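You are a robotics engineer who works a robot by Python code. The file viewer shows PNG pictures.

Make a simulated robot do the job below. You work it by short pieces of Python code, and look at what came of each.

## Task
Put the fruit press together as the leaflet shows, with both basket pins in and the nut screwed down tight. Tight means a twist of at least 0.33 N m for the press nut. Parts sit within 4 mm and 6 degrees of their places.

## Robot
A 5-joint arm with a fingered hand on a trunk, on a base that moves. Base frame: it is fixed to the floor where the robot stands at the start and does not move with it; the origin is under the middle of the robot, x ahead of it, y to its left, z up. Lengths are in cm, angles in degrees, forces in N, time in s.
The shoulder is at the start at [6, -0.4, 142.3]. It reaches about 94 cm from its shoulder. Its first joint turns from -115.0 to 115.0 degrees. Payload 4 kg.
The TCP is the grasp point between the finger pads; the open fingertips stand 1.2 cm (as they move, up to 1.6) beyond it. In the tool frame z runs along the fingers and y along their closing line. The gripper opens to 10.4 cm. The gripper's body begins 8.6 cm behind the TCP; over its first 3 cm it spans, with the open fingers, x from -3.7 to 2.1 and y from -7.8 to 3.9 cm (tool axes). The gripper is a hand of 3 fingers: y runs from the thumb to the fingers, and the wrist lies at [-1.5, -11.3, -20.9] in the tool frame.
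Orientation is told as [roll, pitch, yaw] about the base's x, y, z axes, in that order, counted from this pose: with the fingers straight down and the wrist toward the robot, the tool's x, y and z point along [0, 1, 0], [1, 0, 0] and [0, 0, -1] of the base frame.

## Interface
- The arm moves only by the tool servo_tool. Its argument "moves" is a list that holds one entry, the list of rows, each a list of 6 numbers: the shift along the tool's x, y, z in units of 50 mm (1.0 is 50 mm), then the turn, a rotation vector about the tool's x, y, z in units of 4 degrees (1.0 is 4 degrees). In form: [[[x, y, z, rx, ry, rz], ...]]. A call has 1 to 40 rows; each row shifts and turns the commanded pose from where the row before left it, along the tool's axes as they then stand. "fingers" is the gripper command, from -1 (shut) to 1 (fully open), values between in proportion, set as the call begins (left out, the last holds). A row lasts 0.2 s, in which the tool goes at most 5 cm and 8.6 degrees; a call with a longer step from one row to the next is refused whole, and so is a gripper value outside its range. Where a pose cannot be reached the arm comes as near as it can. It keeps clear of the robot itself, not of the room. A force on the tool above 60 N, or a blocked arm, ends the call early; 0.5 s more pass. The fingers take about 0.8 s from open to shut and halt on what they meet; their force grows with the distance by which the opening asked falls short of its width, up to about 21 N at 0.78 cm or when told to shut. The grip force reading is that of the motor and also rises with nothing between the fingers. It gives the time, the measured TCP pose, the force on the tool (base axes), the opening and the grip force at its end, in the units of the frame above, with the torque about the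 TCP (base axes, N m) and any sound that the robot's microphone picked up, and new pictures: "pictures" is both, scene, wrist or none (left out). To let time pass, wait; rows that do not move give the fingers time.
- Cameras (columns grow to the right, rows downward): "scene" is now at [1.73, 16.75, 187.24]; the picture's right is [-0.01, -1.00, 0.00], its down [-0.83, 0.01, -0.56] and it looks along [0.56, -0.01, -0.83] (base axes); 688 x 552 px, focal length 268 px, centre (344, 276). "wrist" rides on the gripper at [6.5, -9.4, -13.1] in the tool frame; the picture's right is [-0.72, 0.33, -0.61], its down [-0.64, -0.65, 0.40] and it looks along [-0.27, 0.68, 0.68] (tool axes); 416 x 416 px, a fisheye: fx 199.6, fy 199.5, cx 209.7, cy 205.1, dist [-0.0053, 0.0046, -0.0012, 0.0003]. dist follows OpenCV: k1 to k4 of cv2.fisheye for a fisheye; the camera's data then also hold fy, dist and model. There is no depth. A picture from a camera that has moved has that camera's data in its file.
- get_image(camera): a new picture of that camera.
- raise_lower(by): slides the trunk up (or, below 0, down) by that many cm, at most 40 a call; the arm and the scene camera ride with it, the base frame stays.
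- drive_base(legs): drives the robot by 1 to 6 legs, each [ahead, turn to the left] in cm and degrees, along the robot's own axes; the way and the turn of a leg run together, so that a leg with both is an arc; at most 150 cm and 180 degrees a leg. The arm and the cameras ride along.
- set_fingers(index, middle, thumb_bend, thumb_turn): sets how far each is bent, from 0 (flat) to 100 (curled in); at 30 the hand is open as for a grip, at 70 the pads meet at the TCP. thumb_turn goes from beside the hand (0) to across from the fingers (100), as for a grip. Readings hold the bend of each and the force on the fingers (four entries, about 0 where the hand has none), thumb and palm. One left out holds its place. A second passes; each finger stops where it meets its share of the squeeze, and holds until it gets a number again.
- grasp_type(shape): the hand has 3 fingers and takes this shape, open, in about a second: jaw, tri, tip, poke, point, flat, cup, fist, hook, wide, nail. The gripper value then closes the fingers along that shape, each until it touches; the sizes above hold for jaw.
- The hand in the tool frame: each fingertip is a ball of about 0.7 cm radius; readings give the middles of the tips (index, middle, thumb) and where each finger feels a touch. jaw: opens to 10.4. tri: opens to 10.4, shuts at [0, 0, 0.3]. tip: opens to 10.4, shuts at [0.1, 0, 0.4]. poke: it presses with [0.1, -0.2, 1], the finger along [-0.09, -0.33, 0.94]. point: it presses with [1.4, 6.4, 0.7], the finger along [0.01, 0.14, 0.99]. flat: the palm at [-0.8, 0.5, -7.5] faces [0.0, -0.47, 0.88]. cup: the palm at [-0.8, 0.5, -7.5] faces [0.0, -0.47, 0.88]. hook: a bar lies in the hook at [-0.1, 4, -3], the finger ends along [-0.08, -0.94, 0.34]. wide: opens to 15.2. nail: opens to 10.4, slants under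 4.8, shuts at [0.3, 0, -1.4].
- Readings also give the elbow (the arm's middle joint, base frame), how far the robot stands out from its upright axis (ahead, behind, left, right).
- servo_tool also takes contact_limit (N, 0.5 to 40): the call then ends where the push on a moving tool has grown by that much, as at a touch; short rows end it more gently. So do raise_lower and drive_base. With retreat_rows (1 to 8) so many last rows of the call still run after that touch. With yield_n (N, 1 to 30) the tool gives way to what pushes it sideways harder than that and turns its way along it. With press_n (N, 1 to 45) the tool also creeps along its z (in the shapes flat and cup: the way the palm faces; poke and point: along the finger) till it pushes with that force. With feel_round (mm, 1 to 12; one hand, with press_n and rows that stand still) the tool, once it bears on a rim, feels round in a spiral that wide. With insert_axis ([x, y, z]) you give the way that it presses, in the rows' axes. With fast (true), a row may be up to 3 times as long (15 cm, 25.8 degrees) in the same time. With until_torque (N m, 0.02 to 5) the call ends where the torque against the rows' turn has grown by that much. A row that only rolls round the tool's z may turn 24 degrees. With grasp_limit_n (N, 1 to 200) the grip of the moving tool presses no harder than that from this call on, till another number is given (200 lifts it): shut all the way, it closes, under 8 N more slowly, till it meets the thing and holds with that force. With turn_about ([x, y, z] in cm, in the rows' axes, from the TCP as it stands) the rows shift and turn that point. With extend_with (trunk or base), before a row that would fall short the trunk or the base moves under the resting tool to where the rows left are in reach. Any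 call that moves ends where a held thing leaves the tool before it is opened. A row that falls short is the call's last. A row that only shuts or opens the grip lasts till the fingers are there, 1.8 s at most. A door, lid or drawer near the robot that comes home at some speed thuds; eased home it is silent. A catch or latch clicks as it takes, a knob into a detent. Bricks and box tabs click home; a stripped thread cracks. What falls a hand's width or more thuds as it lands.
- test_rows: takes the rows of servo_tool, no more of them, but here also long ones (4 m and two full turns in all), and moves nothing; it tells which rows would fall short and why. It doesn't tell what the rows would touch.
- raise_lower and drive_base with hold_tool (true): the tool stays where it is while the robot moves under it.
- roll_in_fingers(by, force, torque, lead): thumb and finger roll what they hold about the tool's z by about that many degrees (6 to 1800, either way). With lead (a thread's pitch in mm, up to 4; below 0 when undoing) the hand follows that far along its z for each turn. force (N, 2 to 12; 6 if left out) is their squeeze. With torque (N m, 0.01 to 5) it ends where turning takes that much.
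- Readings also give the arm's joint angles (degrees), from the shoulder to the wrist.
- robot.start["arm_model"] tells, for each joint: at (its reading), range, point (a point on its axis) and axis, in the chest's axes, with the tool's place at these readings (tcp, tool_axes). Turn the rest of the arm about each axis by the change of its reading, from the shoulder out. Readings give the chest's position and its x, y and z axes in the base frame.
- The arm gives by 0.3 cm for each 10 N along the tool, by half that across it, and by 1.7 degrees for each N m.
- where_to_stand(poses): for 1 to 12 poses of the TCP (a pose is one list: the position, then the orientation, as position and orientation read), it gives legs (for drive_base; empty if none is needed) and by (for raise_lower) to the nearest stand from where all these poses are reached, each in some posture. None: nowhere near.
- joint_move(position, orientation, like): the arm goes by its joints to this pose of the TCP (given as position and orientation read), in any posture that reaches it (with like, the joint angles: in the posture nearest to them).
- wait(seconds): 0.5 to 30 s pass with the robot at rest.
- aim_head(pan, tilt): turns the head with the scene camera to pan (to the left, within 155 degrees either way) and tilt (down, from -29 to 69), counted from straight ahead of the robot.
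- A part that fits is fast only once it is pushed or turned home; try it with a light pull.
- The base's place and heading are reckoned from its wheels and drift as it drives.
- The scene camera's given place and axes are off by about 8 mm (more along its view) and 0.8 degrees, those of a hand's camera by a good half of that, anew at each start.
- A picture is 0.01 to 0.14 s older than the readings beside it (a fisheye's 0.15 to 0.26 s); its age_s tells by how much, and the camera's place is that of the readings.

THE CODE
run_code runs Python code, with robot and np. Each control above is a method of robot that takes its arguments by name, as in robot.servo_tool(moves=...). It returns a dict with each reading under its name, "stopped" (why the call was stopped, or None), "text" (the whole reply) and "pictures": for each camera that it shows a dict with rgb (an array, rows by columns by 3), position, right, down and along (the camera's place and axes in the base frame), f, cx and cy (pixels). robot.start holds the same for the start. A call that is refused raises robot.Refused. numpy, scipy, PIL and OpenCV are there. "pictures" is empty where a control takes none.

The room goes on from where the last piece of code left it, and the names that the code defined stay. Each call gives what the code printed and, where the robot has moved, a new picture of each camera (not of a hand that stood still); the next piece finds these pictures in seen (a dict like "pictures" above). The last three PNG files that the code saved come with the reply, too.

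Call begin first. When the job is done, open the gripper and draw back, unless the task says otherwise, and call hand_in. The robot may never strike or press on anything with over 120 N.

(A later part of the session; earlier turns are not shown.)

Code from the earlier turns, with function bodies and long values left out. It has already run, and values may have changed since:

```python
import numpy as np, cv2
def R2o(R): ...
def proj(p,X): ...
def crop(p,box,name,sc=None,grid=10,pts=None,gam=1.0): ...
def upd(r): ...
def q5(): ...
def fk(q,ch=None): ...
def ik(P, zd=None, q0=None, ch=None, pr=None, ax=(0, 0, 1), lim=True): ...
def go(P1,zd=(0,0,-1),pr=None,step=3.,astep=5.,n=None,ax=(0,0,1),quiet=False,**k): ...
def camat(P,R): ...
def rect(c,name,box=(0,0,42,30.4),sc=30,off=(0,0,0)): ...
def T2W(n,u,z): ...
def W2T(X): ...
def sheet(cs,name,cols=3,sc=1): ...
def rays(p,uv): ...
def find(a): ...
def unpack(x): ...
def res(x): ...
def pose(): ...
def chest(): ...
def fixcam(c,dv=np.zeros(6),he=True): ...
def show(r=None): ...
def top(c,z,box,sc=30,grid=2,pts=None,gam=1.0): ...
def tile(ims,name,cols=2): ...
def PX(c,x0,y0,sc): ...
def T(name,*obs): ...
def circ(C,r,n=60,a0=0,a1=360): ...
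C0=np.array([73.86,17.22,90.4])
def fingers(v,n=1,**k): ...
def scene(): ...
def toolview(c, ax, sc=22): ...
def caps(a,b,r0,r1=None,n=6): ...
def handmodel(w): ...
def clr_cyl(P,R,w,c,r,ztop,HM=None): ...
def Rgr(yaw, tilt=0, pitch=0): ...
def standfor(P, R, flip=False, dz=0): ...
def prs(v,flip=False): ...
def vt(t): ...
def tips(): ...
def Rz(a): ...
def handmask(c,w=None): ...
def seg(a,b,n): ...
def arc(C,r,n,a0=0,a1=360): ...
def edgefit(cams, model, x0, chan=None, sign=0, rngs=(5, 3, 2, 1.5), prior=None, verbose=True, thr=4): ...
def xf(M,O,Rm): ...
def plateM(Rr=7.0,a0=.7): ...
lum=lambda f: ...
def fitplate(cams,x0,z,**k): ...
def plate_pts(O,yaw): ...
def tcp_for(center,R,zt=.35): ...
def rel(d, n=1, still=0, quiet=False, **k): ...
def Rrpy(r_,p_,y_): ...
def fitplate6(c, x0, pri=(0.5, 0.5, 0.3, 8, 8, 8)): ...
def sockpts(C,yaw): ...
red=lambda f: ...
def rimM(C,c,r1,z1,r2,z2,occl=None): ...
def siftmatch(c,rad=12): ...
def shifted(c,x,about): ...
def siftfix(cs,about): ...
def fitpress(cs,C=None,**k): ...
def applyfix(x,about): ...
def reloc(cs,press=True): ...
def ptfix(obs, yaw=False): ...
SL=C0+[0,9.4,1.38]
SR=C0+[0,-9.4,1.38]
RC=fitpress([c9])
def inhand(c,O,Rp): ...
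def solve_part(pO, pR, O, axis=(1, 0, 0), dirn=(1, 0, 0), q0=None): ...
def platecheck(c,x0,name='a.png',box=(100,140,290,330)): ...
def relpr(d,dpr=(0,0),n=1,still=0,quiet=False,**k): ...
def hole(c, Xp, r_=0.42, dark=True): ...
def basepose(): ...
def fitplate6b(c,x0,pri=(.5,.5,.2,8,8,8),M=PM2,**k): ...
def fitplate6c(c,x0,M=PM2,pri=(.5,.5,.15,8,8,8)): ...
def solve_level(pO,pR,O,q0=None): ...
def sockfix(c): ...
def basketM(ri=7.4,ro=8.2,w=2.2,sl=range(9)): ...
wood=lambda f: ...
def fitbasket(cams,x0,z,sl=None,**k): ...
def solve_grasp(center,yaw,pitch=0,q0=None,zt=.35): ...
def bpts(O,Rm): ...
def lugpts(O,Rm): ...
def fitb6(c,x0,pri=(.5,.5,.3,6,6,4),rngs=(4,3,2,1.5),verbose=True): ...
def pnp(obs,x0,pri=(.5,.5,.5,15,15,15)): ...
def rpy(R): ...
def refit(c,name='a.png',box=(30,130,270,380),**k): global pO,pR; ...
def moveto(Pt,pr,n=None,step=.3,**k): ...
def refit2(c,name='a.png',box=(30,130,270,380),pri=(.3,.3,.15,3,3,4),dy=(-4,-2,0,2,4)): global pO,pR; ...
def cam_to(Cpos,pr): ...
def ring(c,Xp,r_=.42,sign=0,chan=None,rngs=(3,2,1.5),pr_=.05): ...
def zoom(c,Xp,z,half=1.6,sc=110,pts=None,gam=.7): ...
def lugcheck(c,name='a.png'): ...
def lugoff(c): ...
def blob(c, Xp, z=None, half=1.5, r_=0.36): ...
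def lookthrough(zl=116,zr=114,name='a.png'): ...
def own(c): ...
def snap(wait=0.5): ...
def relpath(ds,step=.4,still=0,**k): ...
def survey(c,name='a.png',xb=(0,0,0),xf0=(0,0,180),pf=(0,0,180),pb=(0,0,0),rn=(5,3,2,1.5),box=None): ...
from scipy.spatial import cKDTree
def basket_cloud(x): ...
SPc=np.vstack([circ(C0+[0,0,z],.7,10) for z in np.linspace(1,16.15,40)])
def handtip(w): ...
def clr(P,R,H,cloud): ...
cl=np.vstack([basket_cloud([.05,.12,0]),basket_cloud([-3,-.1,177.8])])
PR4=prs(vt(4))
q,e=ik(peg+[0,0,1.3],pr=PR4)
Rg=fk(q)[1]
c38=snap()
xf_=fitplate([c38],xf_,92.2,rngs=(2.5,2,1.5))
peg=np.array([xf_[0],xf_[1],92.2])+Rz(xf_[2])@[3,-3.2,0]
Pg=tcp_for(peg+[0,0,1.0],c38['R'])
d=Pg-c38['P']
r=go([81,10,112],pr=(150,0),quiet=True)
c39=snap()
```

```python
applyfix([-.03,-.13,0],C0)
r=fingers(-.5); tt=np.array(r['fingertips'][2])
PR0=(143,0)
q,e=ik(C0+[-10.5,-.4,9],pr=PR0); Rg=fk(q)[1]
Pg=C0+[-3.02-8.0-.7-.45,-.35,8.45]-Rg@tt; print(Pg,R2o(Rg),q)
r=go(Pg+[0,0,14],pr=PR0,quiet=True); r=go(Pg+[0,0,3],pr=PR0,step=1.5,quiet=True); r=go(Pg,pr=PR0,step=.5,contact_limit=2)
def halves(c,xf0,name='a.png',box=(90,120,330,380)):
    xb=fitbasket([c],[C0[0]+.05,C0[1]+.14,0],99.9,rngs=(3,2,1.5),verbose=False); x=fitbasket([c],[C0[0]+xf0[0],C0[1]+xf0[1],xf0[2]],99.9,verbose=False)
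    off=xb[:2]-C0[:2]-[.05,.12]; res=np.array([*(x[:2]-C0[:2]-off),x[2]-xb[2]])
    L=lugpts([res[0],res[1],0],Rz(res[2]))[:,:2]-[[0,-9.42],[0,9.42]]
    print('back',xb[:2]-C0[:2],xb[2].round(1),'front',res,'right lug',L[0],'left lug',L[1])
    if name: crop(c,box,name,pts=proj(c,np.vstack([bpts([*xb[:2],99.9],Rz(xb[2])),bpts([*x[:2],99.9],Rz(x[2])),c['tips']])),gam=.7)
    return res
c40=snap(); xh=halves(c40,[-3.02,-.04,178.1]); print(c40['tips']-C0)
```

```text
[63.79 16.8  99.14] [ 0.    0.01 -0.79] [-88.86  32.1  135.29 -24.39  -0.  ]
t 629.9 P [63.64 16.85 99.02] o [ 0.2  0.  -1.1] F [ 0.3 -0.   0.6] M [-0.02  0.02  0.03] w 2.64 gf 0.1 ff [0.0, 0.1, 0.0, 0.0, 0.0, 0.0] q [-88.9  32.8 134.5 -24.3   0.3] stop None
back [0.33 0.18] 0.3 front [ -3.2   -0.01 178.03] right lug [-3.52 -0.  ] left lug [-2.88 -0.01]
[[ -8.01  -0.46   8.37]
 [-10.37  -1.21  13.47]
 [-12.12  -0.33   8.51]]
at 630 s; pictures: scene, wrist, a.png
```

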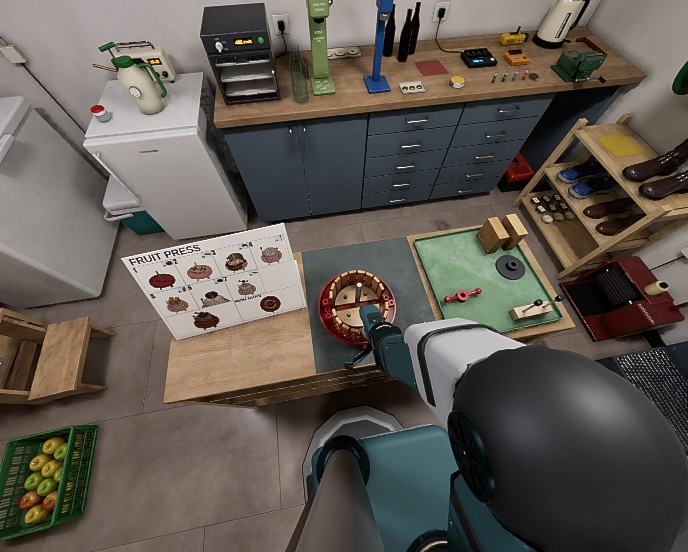

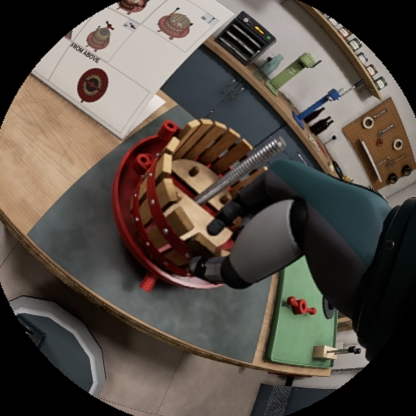

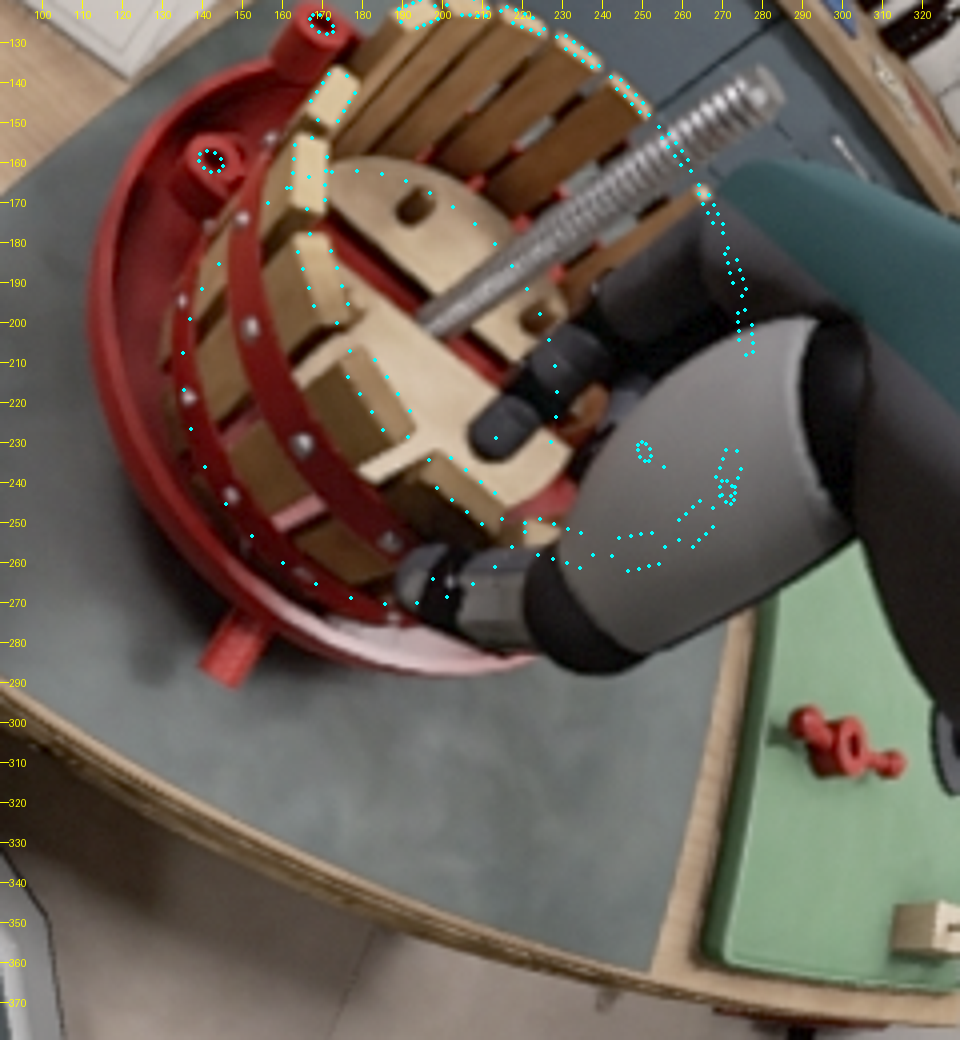

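```python
r=rel([1.65,-.05,0],n=8,still=1,contact_limit=3); c41=snap(); xh=halves(c41,xh+[1.2,0,.7],name=None)
r=rel([1.0,-.05,0],n=5,still=1,contact_limit=3); c42=snap(); xh=halves(c42,xh+[1.0,0,.5],box=(90,100,330,340))
```

```text
t 632.5 P [65.44 16.73 99.09] o [ 0.1  0.  -1.1] F [-2.  -0.2  0.5] M [-0.   -0.03 -0.01] w 2.64 gf 0.1 ff [0.1, 0.0, 0.0, 0.1, 0.7, 0.0] q [-88.8  33.9 131.3 -22.2   0.2] stop None
   | touch: [-, -, [0.12, -1.29, 0.27]]
back [-0.02  0.16] 0.4 front [ -1.56   0.18 180.07] right lug [-1.55  0.18] left lug [-1.57  0.18]
t 634.7 P [66.42 16.66 98.97] o [ 0.2  0.  -1.1] F [ 0.1  0.1 -0.5] M [-0.02 -0.    0.  ] w 2.76 gf 0.0 ff [0.1, 0.0, 0.0, 0.0, 0.7, 0.0] q [-88.9  34.7 129.4 -21.1   0.3] stop None
   | touch: [-, -, [0.03, -1.26, 0.3]]
back [0.04 0.24] 0.4 front [ -0.68   0.28 180.52] right lug [-0.59  0.29] left lug [-0.76  0.28]
at 635 s; pictures: scene, wrist, a.png
```

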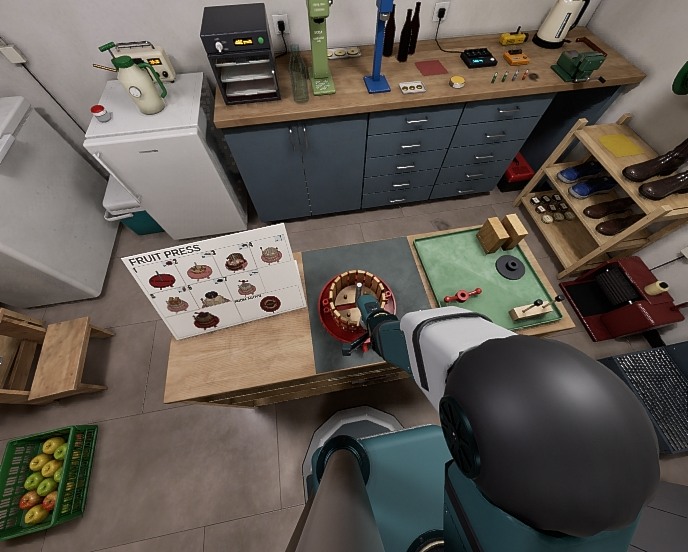

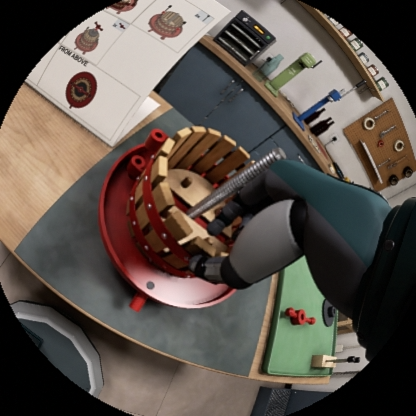

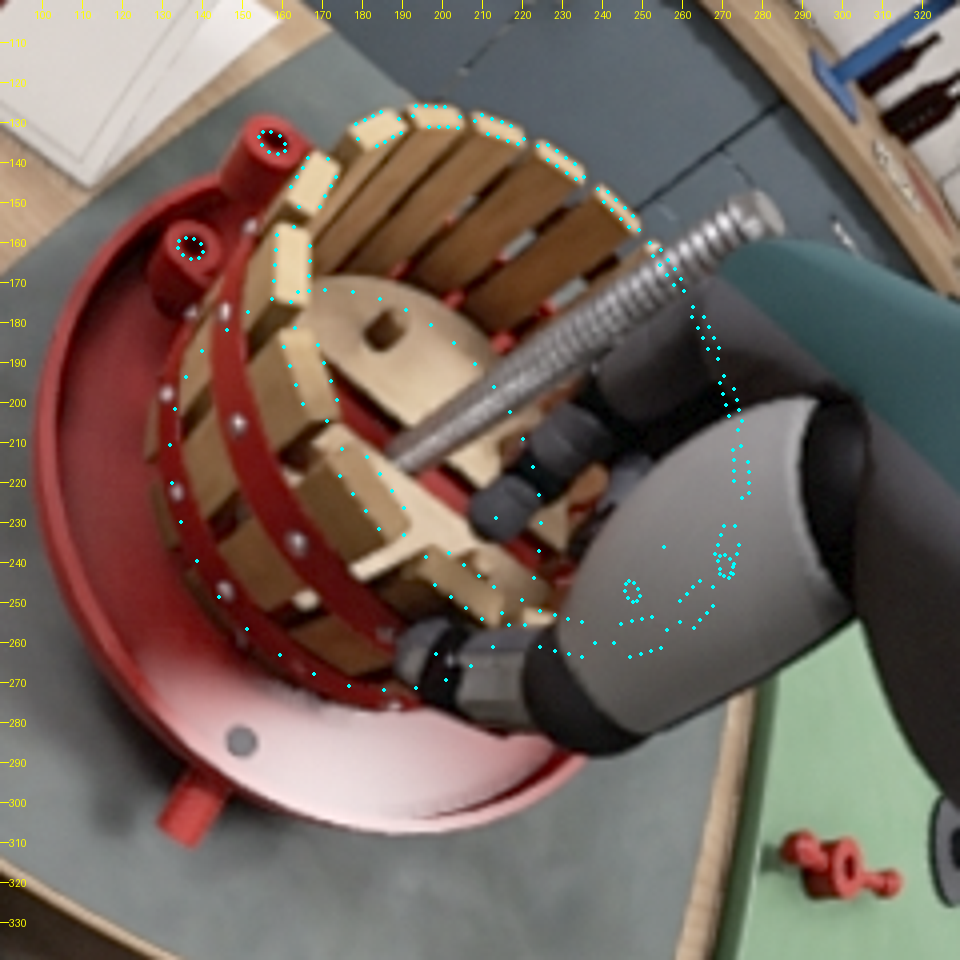

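```python
r=rel([-.5,0,0],n=2,quiet=True); r=rel([0,0,3],n=4,quiet=True); r=rel([-1,0,11],n=5,quiet=True)
r=go([81,10,112],pr=(150,0),quiet=True); c43=snap()
o=survey(c43,xf0=(-.68,.28,180.5),rn=(3,2,1.5))
```

```text
press [-0.06  0.04]
back half [0.11 0.17] -0.0
front half [-0.64  0.29] 180.7
front plate [-0.05  0.07] 181.1
back plate [-0.12 -0.01] -0.1
at 641 s; pictures: scene, wrist, a.png
```

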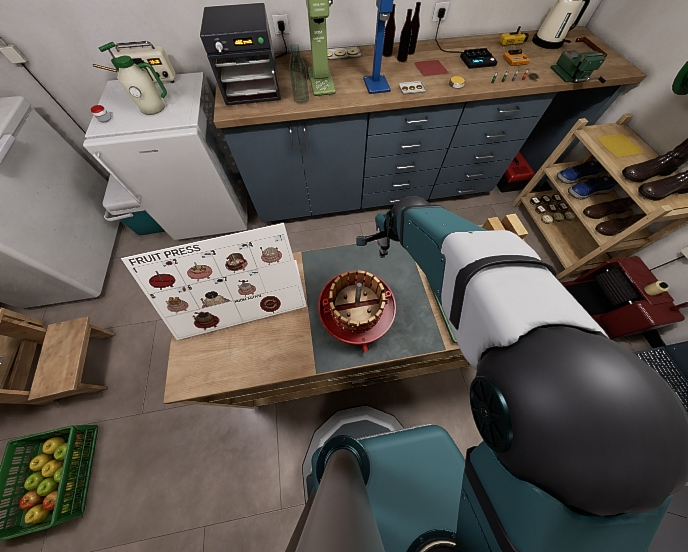

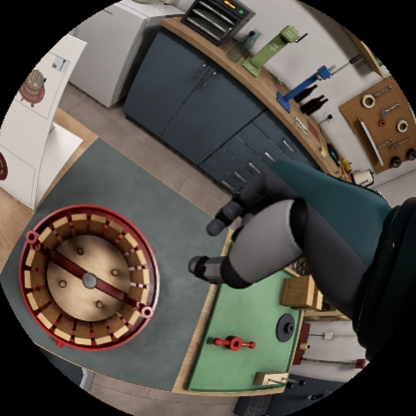

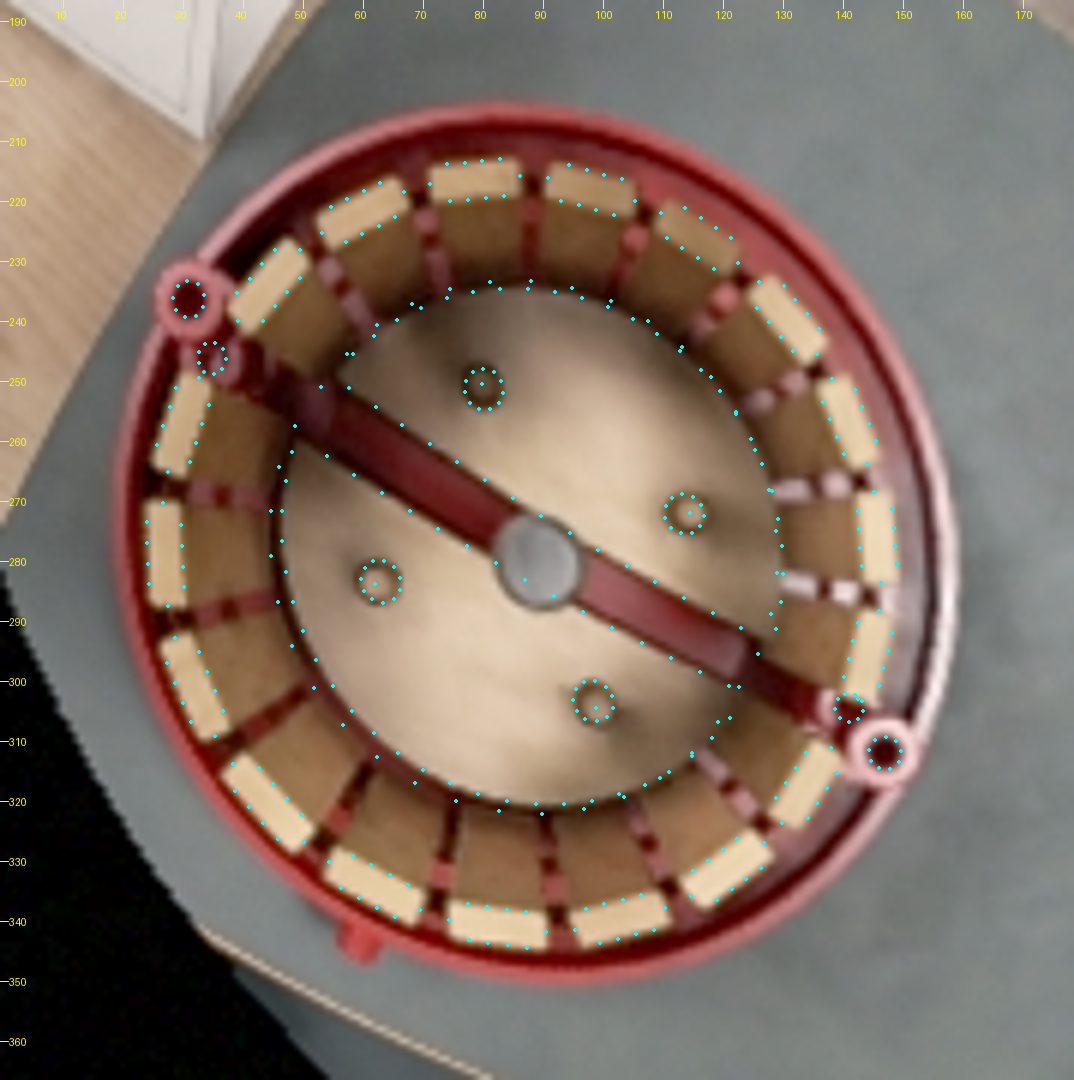

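```python
Pg=C0+[-.7-8.0-.7-.5,.3+.7,8.45]-Rg@tt
r=go(Pg+[0,0,14],pr=PR0,quiet=True); r=go(Pg+[0,0,3],pr=PR0,step=1.5,quiet=True); r=go(Pg,pr=PR0,step=.5,contact_limit=2,quiet=True)
c44=snap(); xh0=halves(c44,[-.7,.28,180.5],name=None); print(c44['tips'][2]-C0)
r=rel([.8,-.05,0],n=5,still=1,contact_limit=3); c45=snap(); xh=halves(c45,xh0+[.45,0,-.3],box=(90,100,330,340)); print(xh-xh0)
```

```text
back [0.07 0.13] 0.5 front [ -0.63   0.3  180.82] right lug [-0.49  0.3 ] left lug [-0.76  0.3 ]
[-10.04   0.95   8.25]
t 648.5 P [66.82 18.01 98.9 ] o [0.1 0.2 0.7] F [-0.8  0.5 -0.5] M [-0.    0.02  0.02] w 2.73 gf 0.0 ff [0.1, 0.0, 0.1, 0.0, 0.8, 0.1] q [-90.5  35.3 128.6 -20.7   0.1] stop None
   | touch: [-, -, [-0.05, -1.55, 0.27]]
back [-0.24  0.15] 0.5 front [ -0.41   0.3  178.98] right lug [-0.58  0.3 ] left lug [-0.24  0.3 ]
[ 0.22 -0.   -1.84]
at 649 s; pictures: scene, wrist, a.png
```

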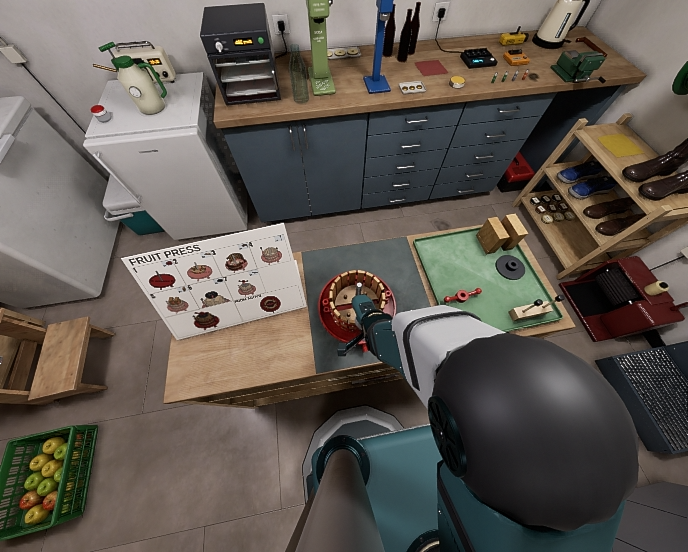

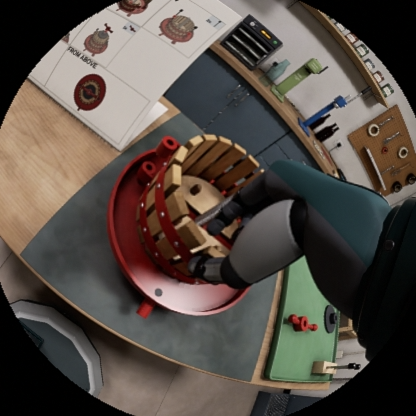

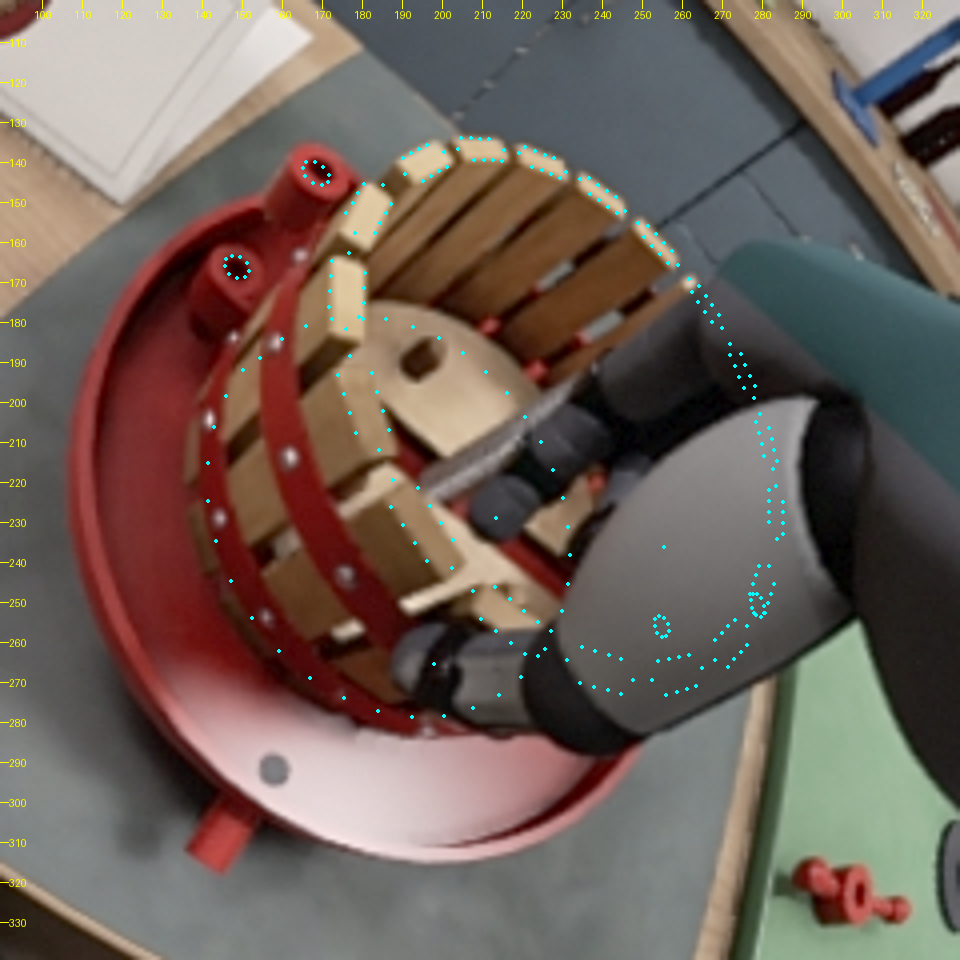

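```python
r=rel([-.5,0,0],n=2,quiet=True); r=rel([0,0,3],n=4,quiet=True); r=rel([-1,0,11],n=5,quiet=True)
def lookthrough(zl=117,zr=115,name='a.png'):
    out=[]
    for S_,z in ((SL,zl),(SR,zr)):
        P_,R_=cam_to([S_[0],S_[1]+.05,z],(143,0)); assert clr(P_,R_,handmodel(3),SPc)[0]>1.2 and P_[2]>101.7,(P_,clr(P_,R_,handmodel(3),SPc))
        r=go([P_[0],P_[1],112],pr=(143,0),quiet=True); r=go(P_,pr=(143,0),step=1.5,quiet=True); out.append(snap())
        r=go([P_[0],P_[1],112],pr=(143,0),quiet=True)
    a_,b_=out; print(a_['position'],b_['position'])
    tile([zoom(a_,SL,98.25,gam=.55),zoom(a_,SL,93.75,gam=.55),zoom(b_,SR,98.25,gam=.55),zoom(b_,SR,93.75,gam=.55)],name,4)
    return out
cA,cB=lookthrough()
r=go([81,10,112],pr=(150,0),quiet=True); c46=snap()
o=survey(c46,name='b.png',xf0=(-.3,.25,180.2),rn=(3,2,1.5))
```

```text
[ 74.06  26.89 117.02] [ 73.53   7.74 114.86]
press [-0.01 -0.17]
back half [0.08 0.18] 0.1
front half [-0.46  0.28] 180.8
front plate [-0.05  0.06] 181.0
back plate [-0.14  0.  ] -0.1
at 665 s; pictures: scene, wrist, a.png, b.png
```

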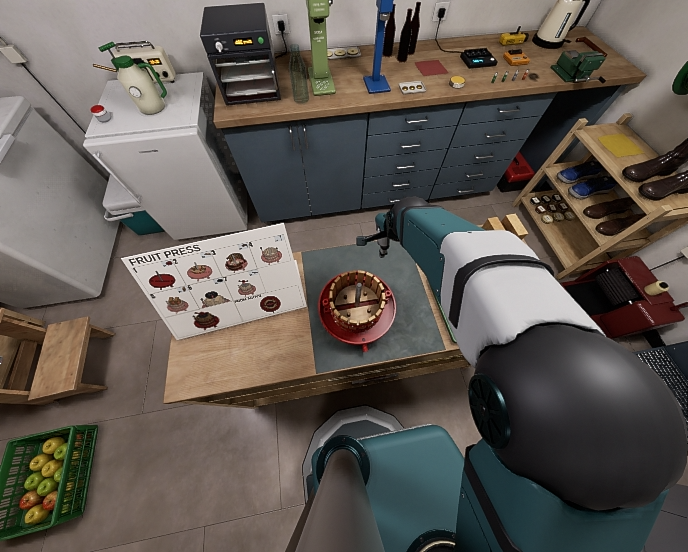

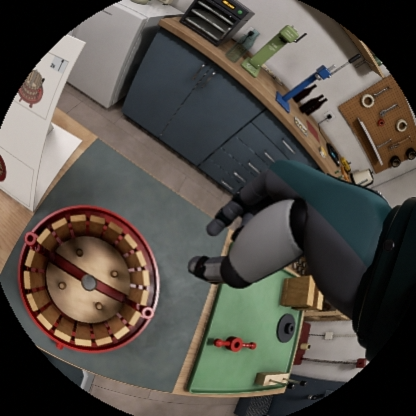

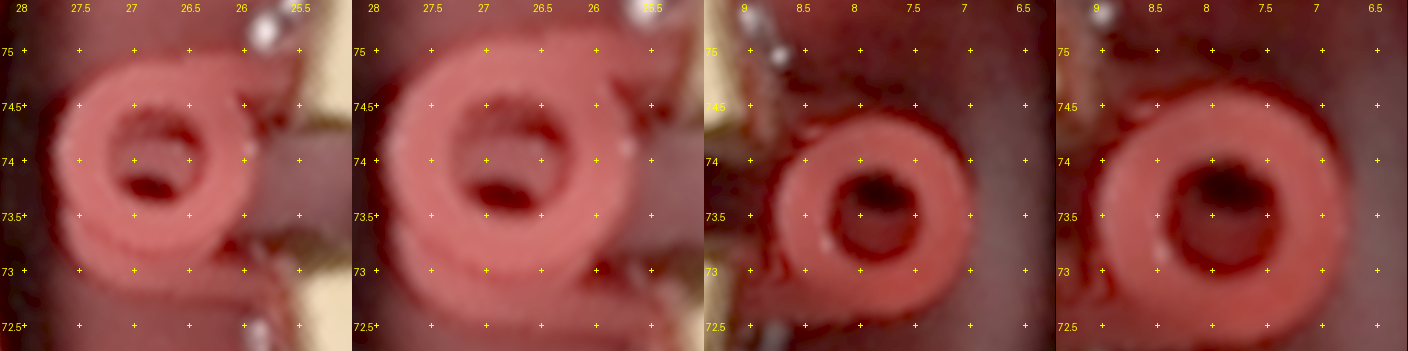

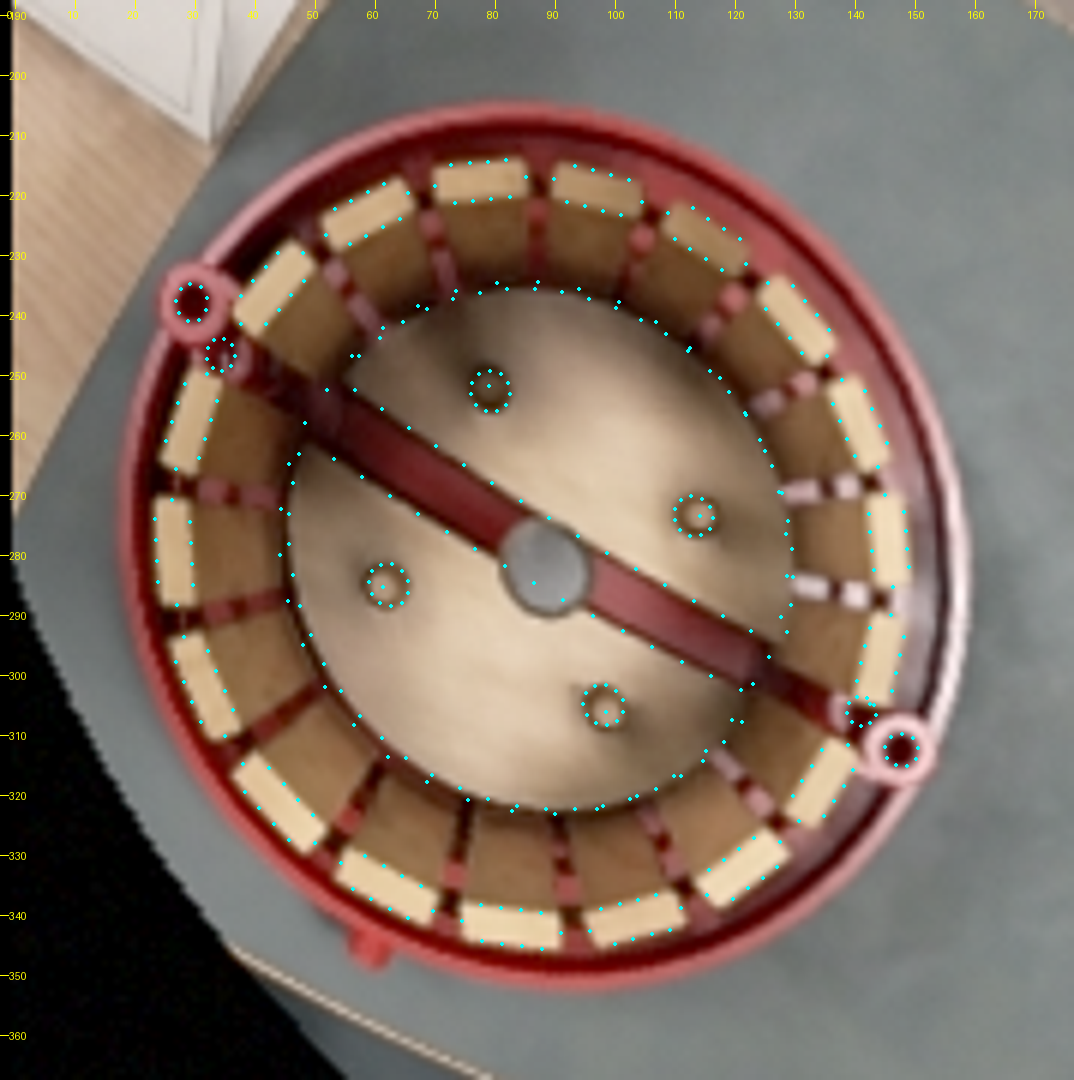

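```python
print(pose()); print(q5()); print(basepose())
c=snap()
from PIL import Image
Image.fromarray(c['rgb']).resize((832,832),Image.LANCZOS).save('a.png')
```

```text
(array([ 81.2 ,  10.04, 111.66]), array([[ 0.13,  0.98, -0.12],
       [ 0.99, -0.13,  0.02],
       [ 0.  , -0.12, -0.99]]))
[-82.8  36.   91.8  22.2   0.4]
[ 19.28  21.98 -89.66]
at 665 s; pictures: scene, wrist, a.png
```

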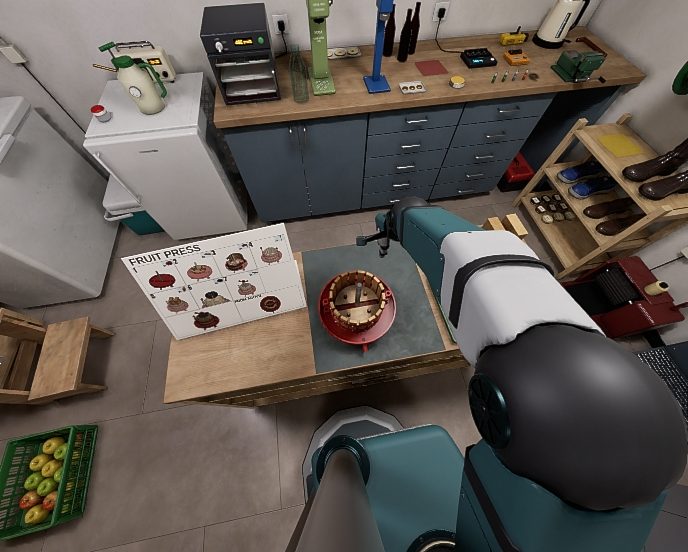

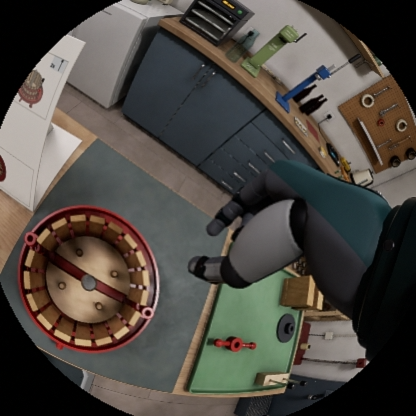

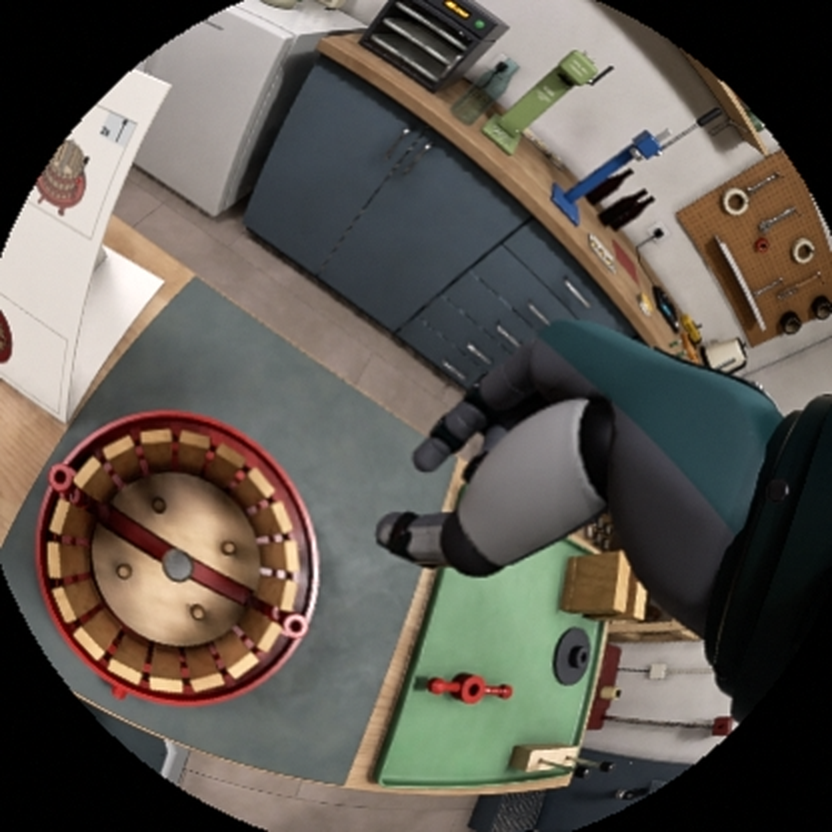

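```python
print(Pg,Rg,tt,PR0,C0)
print(tips())
r=survey(c,xf0=(-0.46,0.28,180.8),rn=(3,2,1.5))
print(r)
```

```text
[66.06 18.15 99.14] [[ 0.01  1.   -0.  ]
 [ 1.   -0.01  0.  ]
 [ 0.   -0.   -1.  ]] [ 0.04 -2.1   0.29] (143, 0) [73.86 17.22 90.4 ]
[[ 83.13   9.77 110.99]
 [ 81.31   9.21 116.33]
 [ 79.12  10.31 111.6 ]]
press [-0.03 -0.16]
back half [0.08 0.19] 0.0
front half [-0.46  0.29] 180.8
front plate [-0.05  0.07] 181.0
back plate [-0.13 -0.  ] -0.0
[array([73.91, 17.25,  0.04]), array([ 73.37,  17.35, 180.8 ]), array([ 73.78,  17.14, 181.02]), array([73.69, 17.06, -0.01])]
at 665 s; pictures: a.png
```

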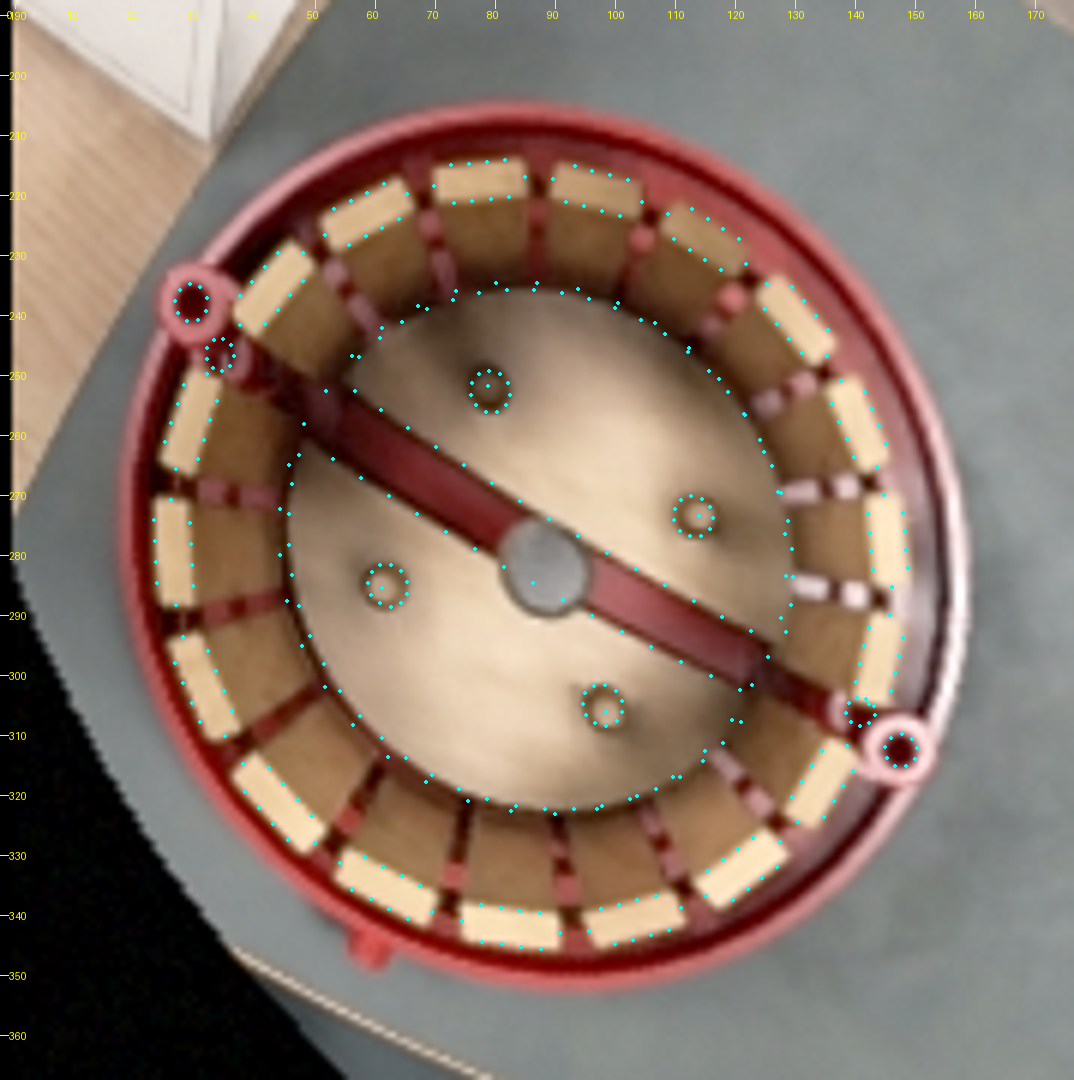

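```python
go([66.06,17.5,112],pr=PR0,quiet=True)
go(Pg+[0.2,0,3],pr=PR0,quiet=True)
go(Pg+[0.2,0,0],pr=PR0,step=1.0,contact_limit=4,quiet=True)
print(tips()[2]-C0)
r=rel([0.6,0,0],n=3,still=1); print(tips()[2]-C0)
r=rel([0.45,0,0],n=5,still=2); print(tips()[2]-C0)
rel([-0.8,0,0],n=2,quiet=True)
go(Pg+[0.2,0,13],pr=PR0,quiet=True)
go([81,10,112],pr=(150,0),quiet=True)
c=snap(); r=survey(c,xf0=(-0.1,0.25,180.5),rn=(4,3,2,1.5))
```

```text
[-9.72  0.93  8.31]
t 672.0 P [66.76 18.06 99.09] o [ 0.1 -0.3  0.7] F [-0.2  0.1  0.9] M [-0.04 -0.02 -0.01] w 2.66 gf 0.1 ff [0.1, 0.0, 0.1, 0.0, 0.5, 0.0] q [-90.6  35.  128.9 -21.1   0.3] stop None
   | touch: [-, -, [0.04, -1.45, 0.31]]
[-9.27  0.75  8.37]
t 673.5 P [67.16 18.13 99.1 ] o [ 0.1 -0.3  0.7] F [-1.1  0.8  0.7] M [0.02 0.03 0.02] w 2.75 gf 0.0 ff [0.0, 0.0, 0.1, 0.0, 0.8, 0.0] q [-90.6  35.4 127.9 -20.6   0.3] stop None
   | mean force: [-0.89, -0.2, 0.3]
   | touch: [-, -, [-0.06, -1.46, 0.32]]
[-8.89  0.82  8.4 ]
press [0.06 0.01]
back half [0.06 0.17] -0.2
front half [0.09 0.18] 180.0
front plate [-0.01  0.09] 180.6
back plate [-0.15 -0.04] -0.3
at 679 s; pictures: scene, wrist, a.png
```

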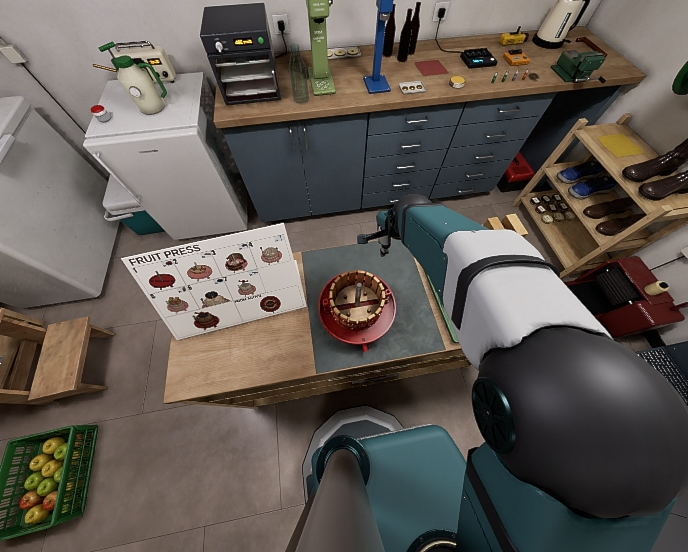

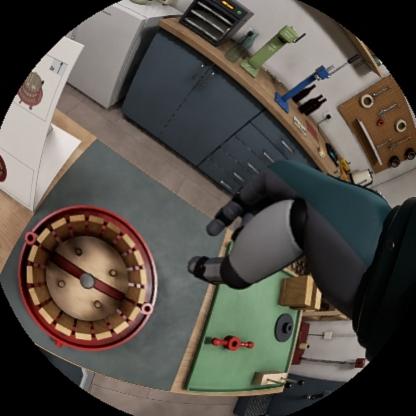

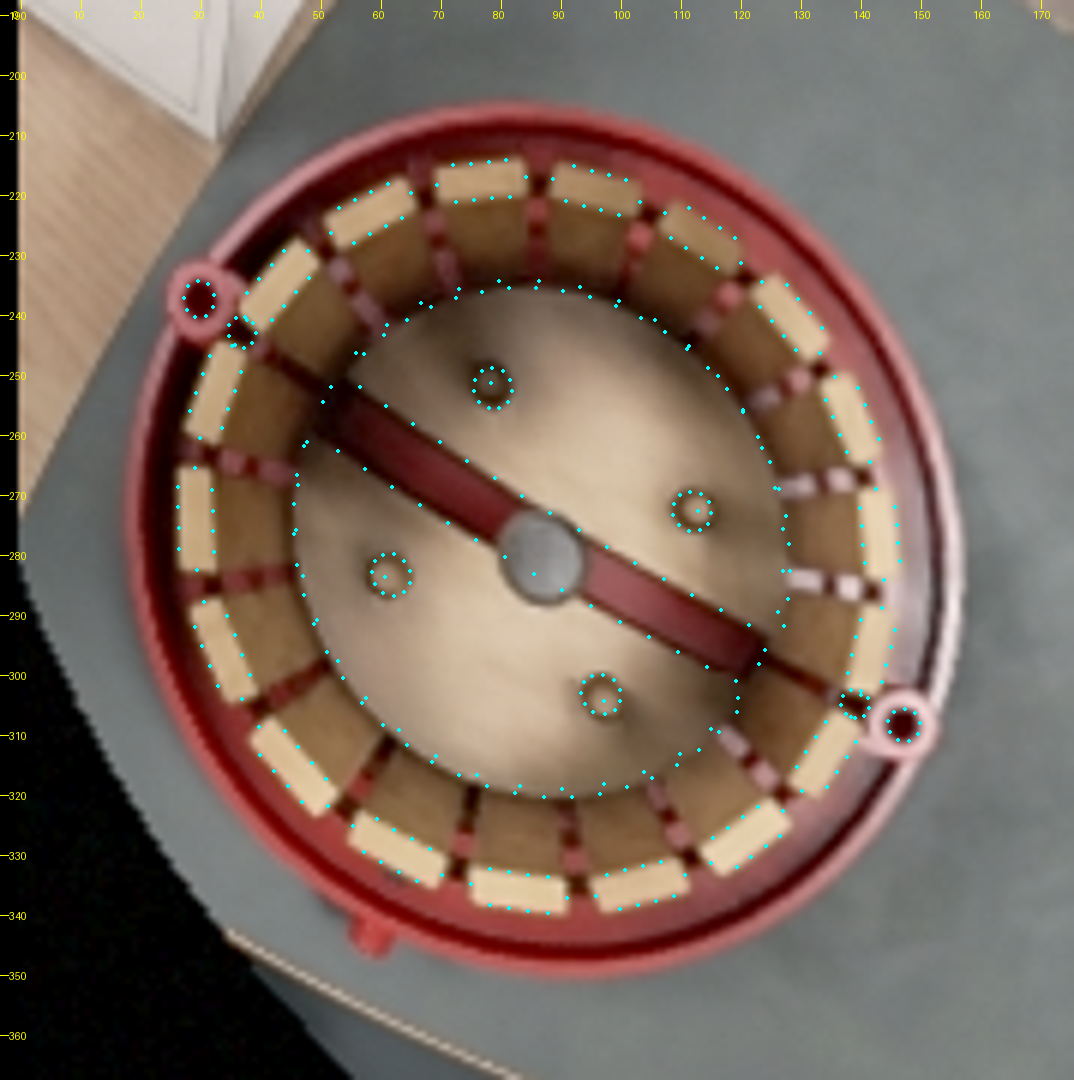

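```python
r=lookthrough()
print(r if not isinstance(r,(list,tuple,dict)) else type(r))
```

```text
[ 73.84  26.76 117.05] [ 74.09   7.71 115.03]
<class 'list'>
at 689 s; pictures: scene, wrist, a.png
```

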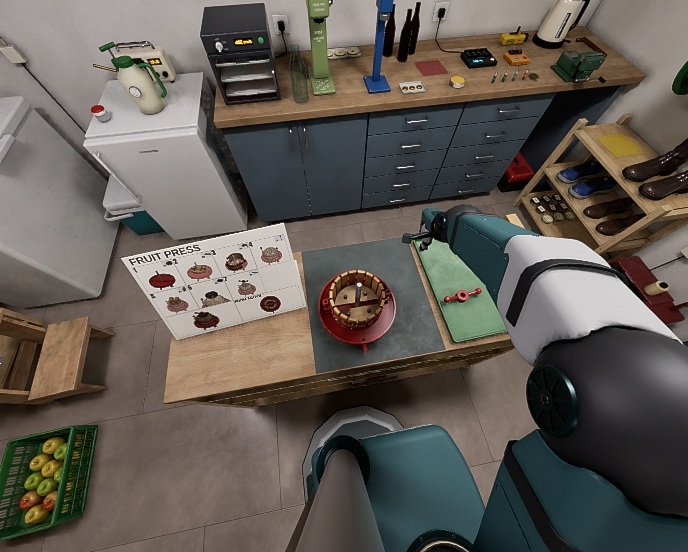

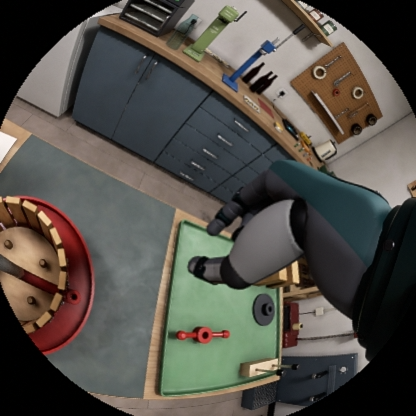

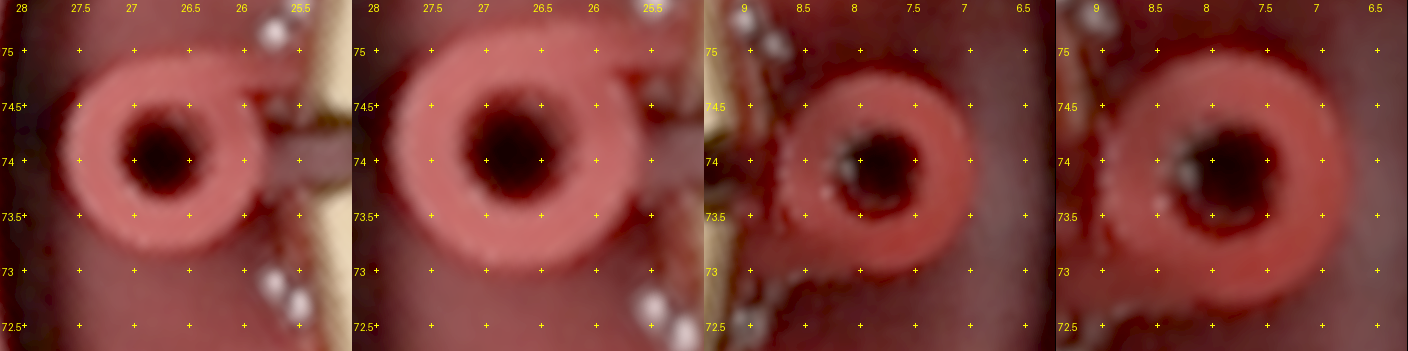

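```python
print(pose()[0],q5())
for P in ([63,-35,97],[63.2,-42,97],[63,-35,110]):
    print(ik(np.array(P,float),pr=(143,0)))
go([72,-14,114],pr=(143,0),quiet=True)
go([63,-35,106],pr=(143,0))
c1=snap()
print(c1['P'])
kp=[np.array([63.0,-35.0,97.7]),np.array([63.2,-42.0,97.7])]
print([proj(c1,k) for k in kp])
Image.fromarray(c1['rgb']).resize((832,832),Image.LANCZOS).save('a.png')
```

```text
[ 81.16  -1.27 112.07] [-72.9  35.7  93.8  13.4   0.3]
(array([-38.94,  56.39,  84.38,   2.23,   0.  ]), np.float64(1.6370344211072823e-11))
(array([-35.56,  64.4 ,  67.16,  11.44,   0.  ]), np.float64(4.55989010448148e-12))
(array([-38.94,  42.13,  86.26,  14.61,   0.  ]), np.float64(4.649877740017066e-12))
t 692.7 P [ 63.07 -34.98 105.9 ] o [  0.1   0.3 -50.8] F [-0.9 -0.7  0.2] M [0.02 0.   0.03] w 2.78 gf 0.1 ff [0.1, 0.1, 0.1, 0.0, 0.0, 0.0] q [-39.   46.1  86.4  11.    0.2] stop None
[ 63.   -35.02 105.93]
[array([166.73, 261.29]), array([208.48, 246.23])]
at 693 s; pictures: scene, wrist, a.png
```

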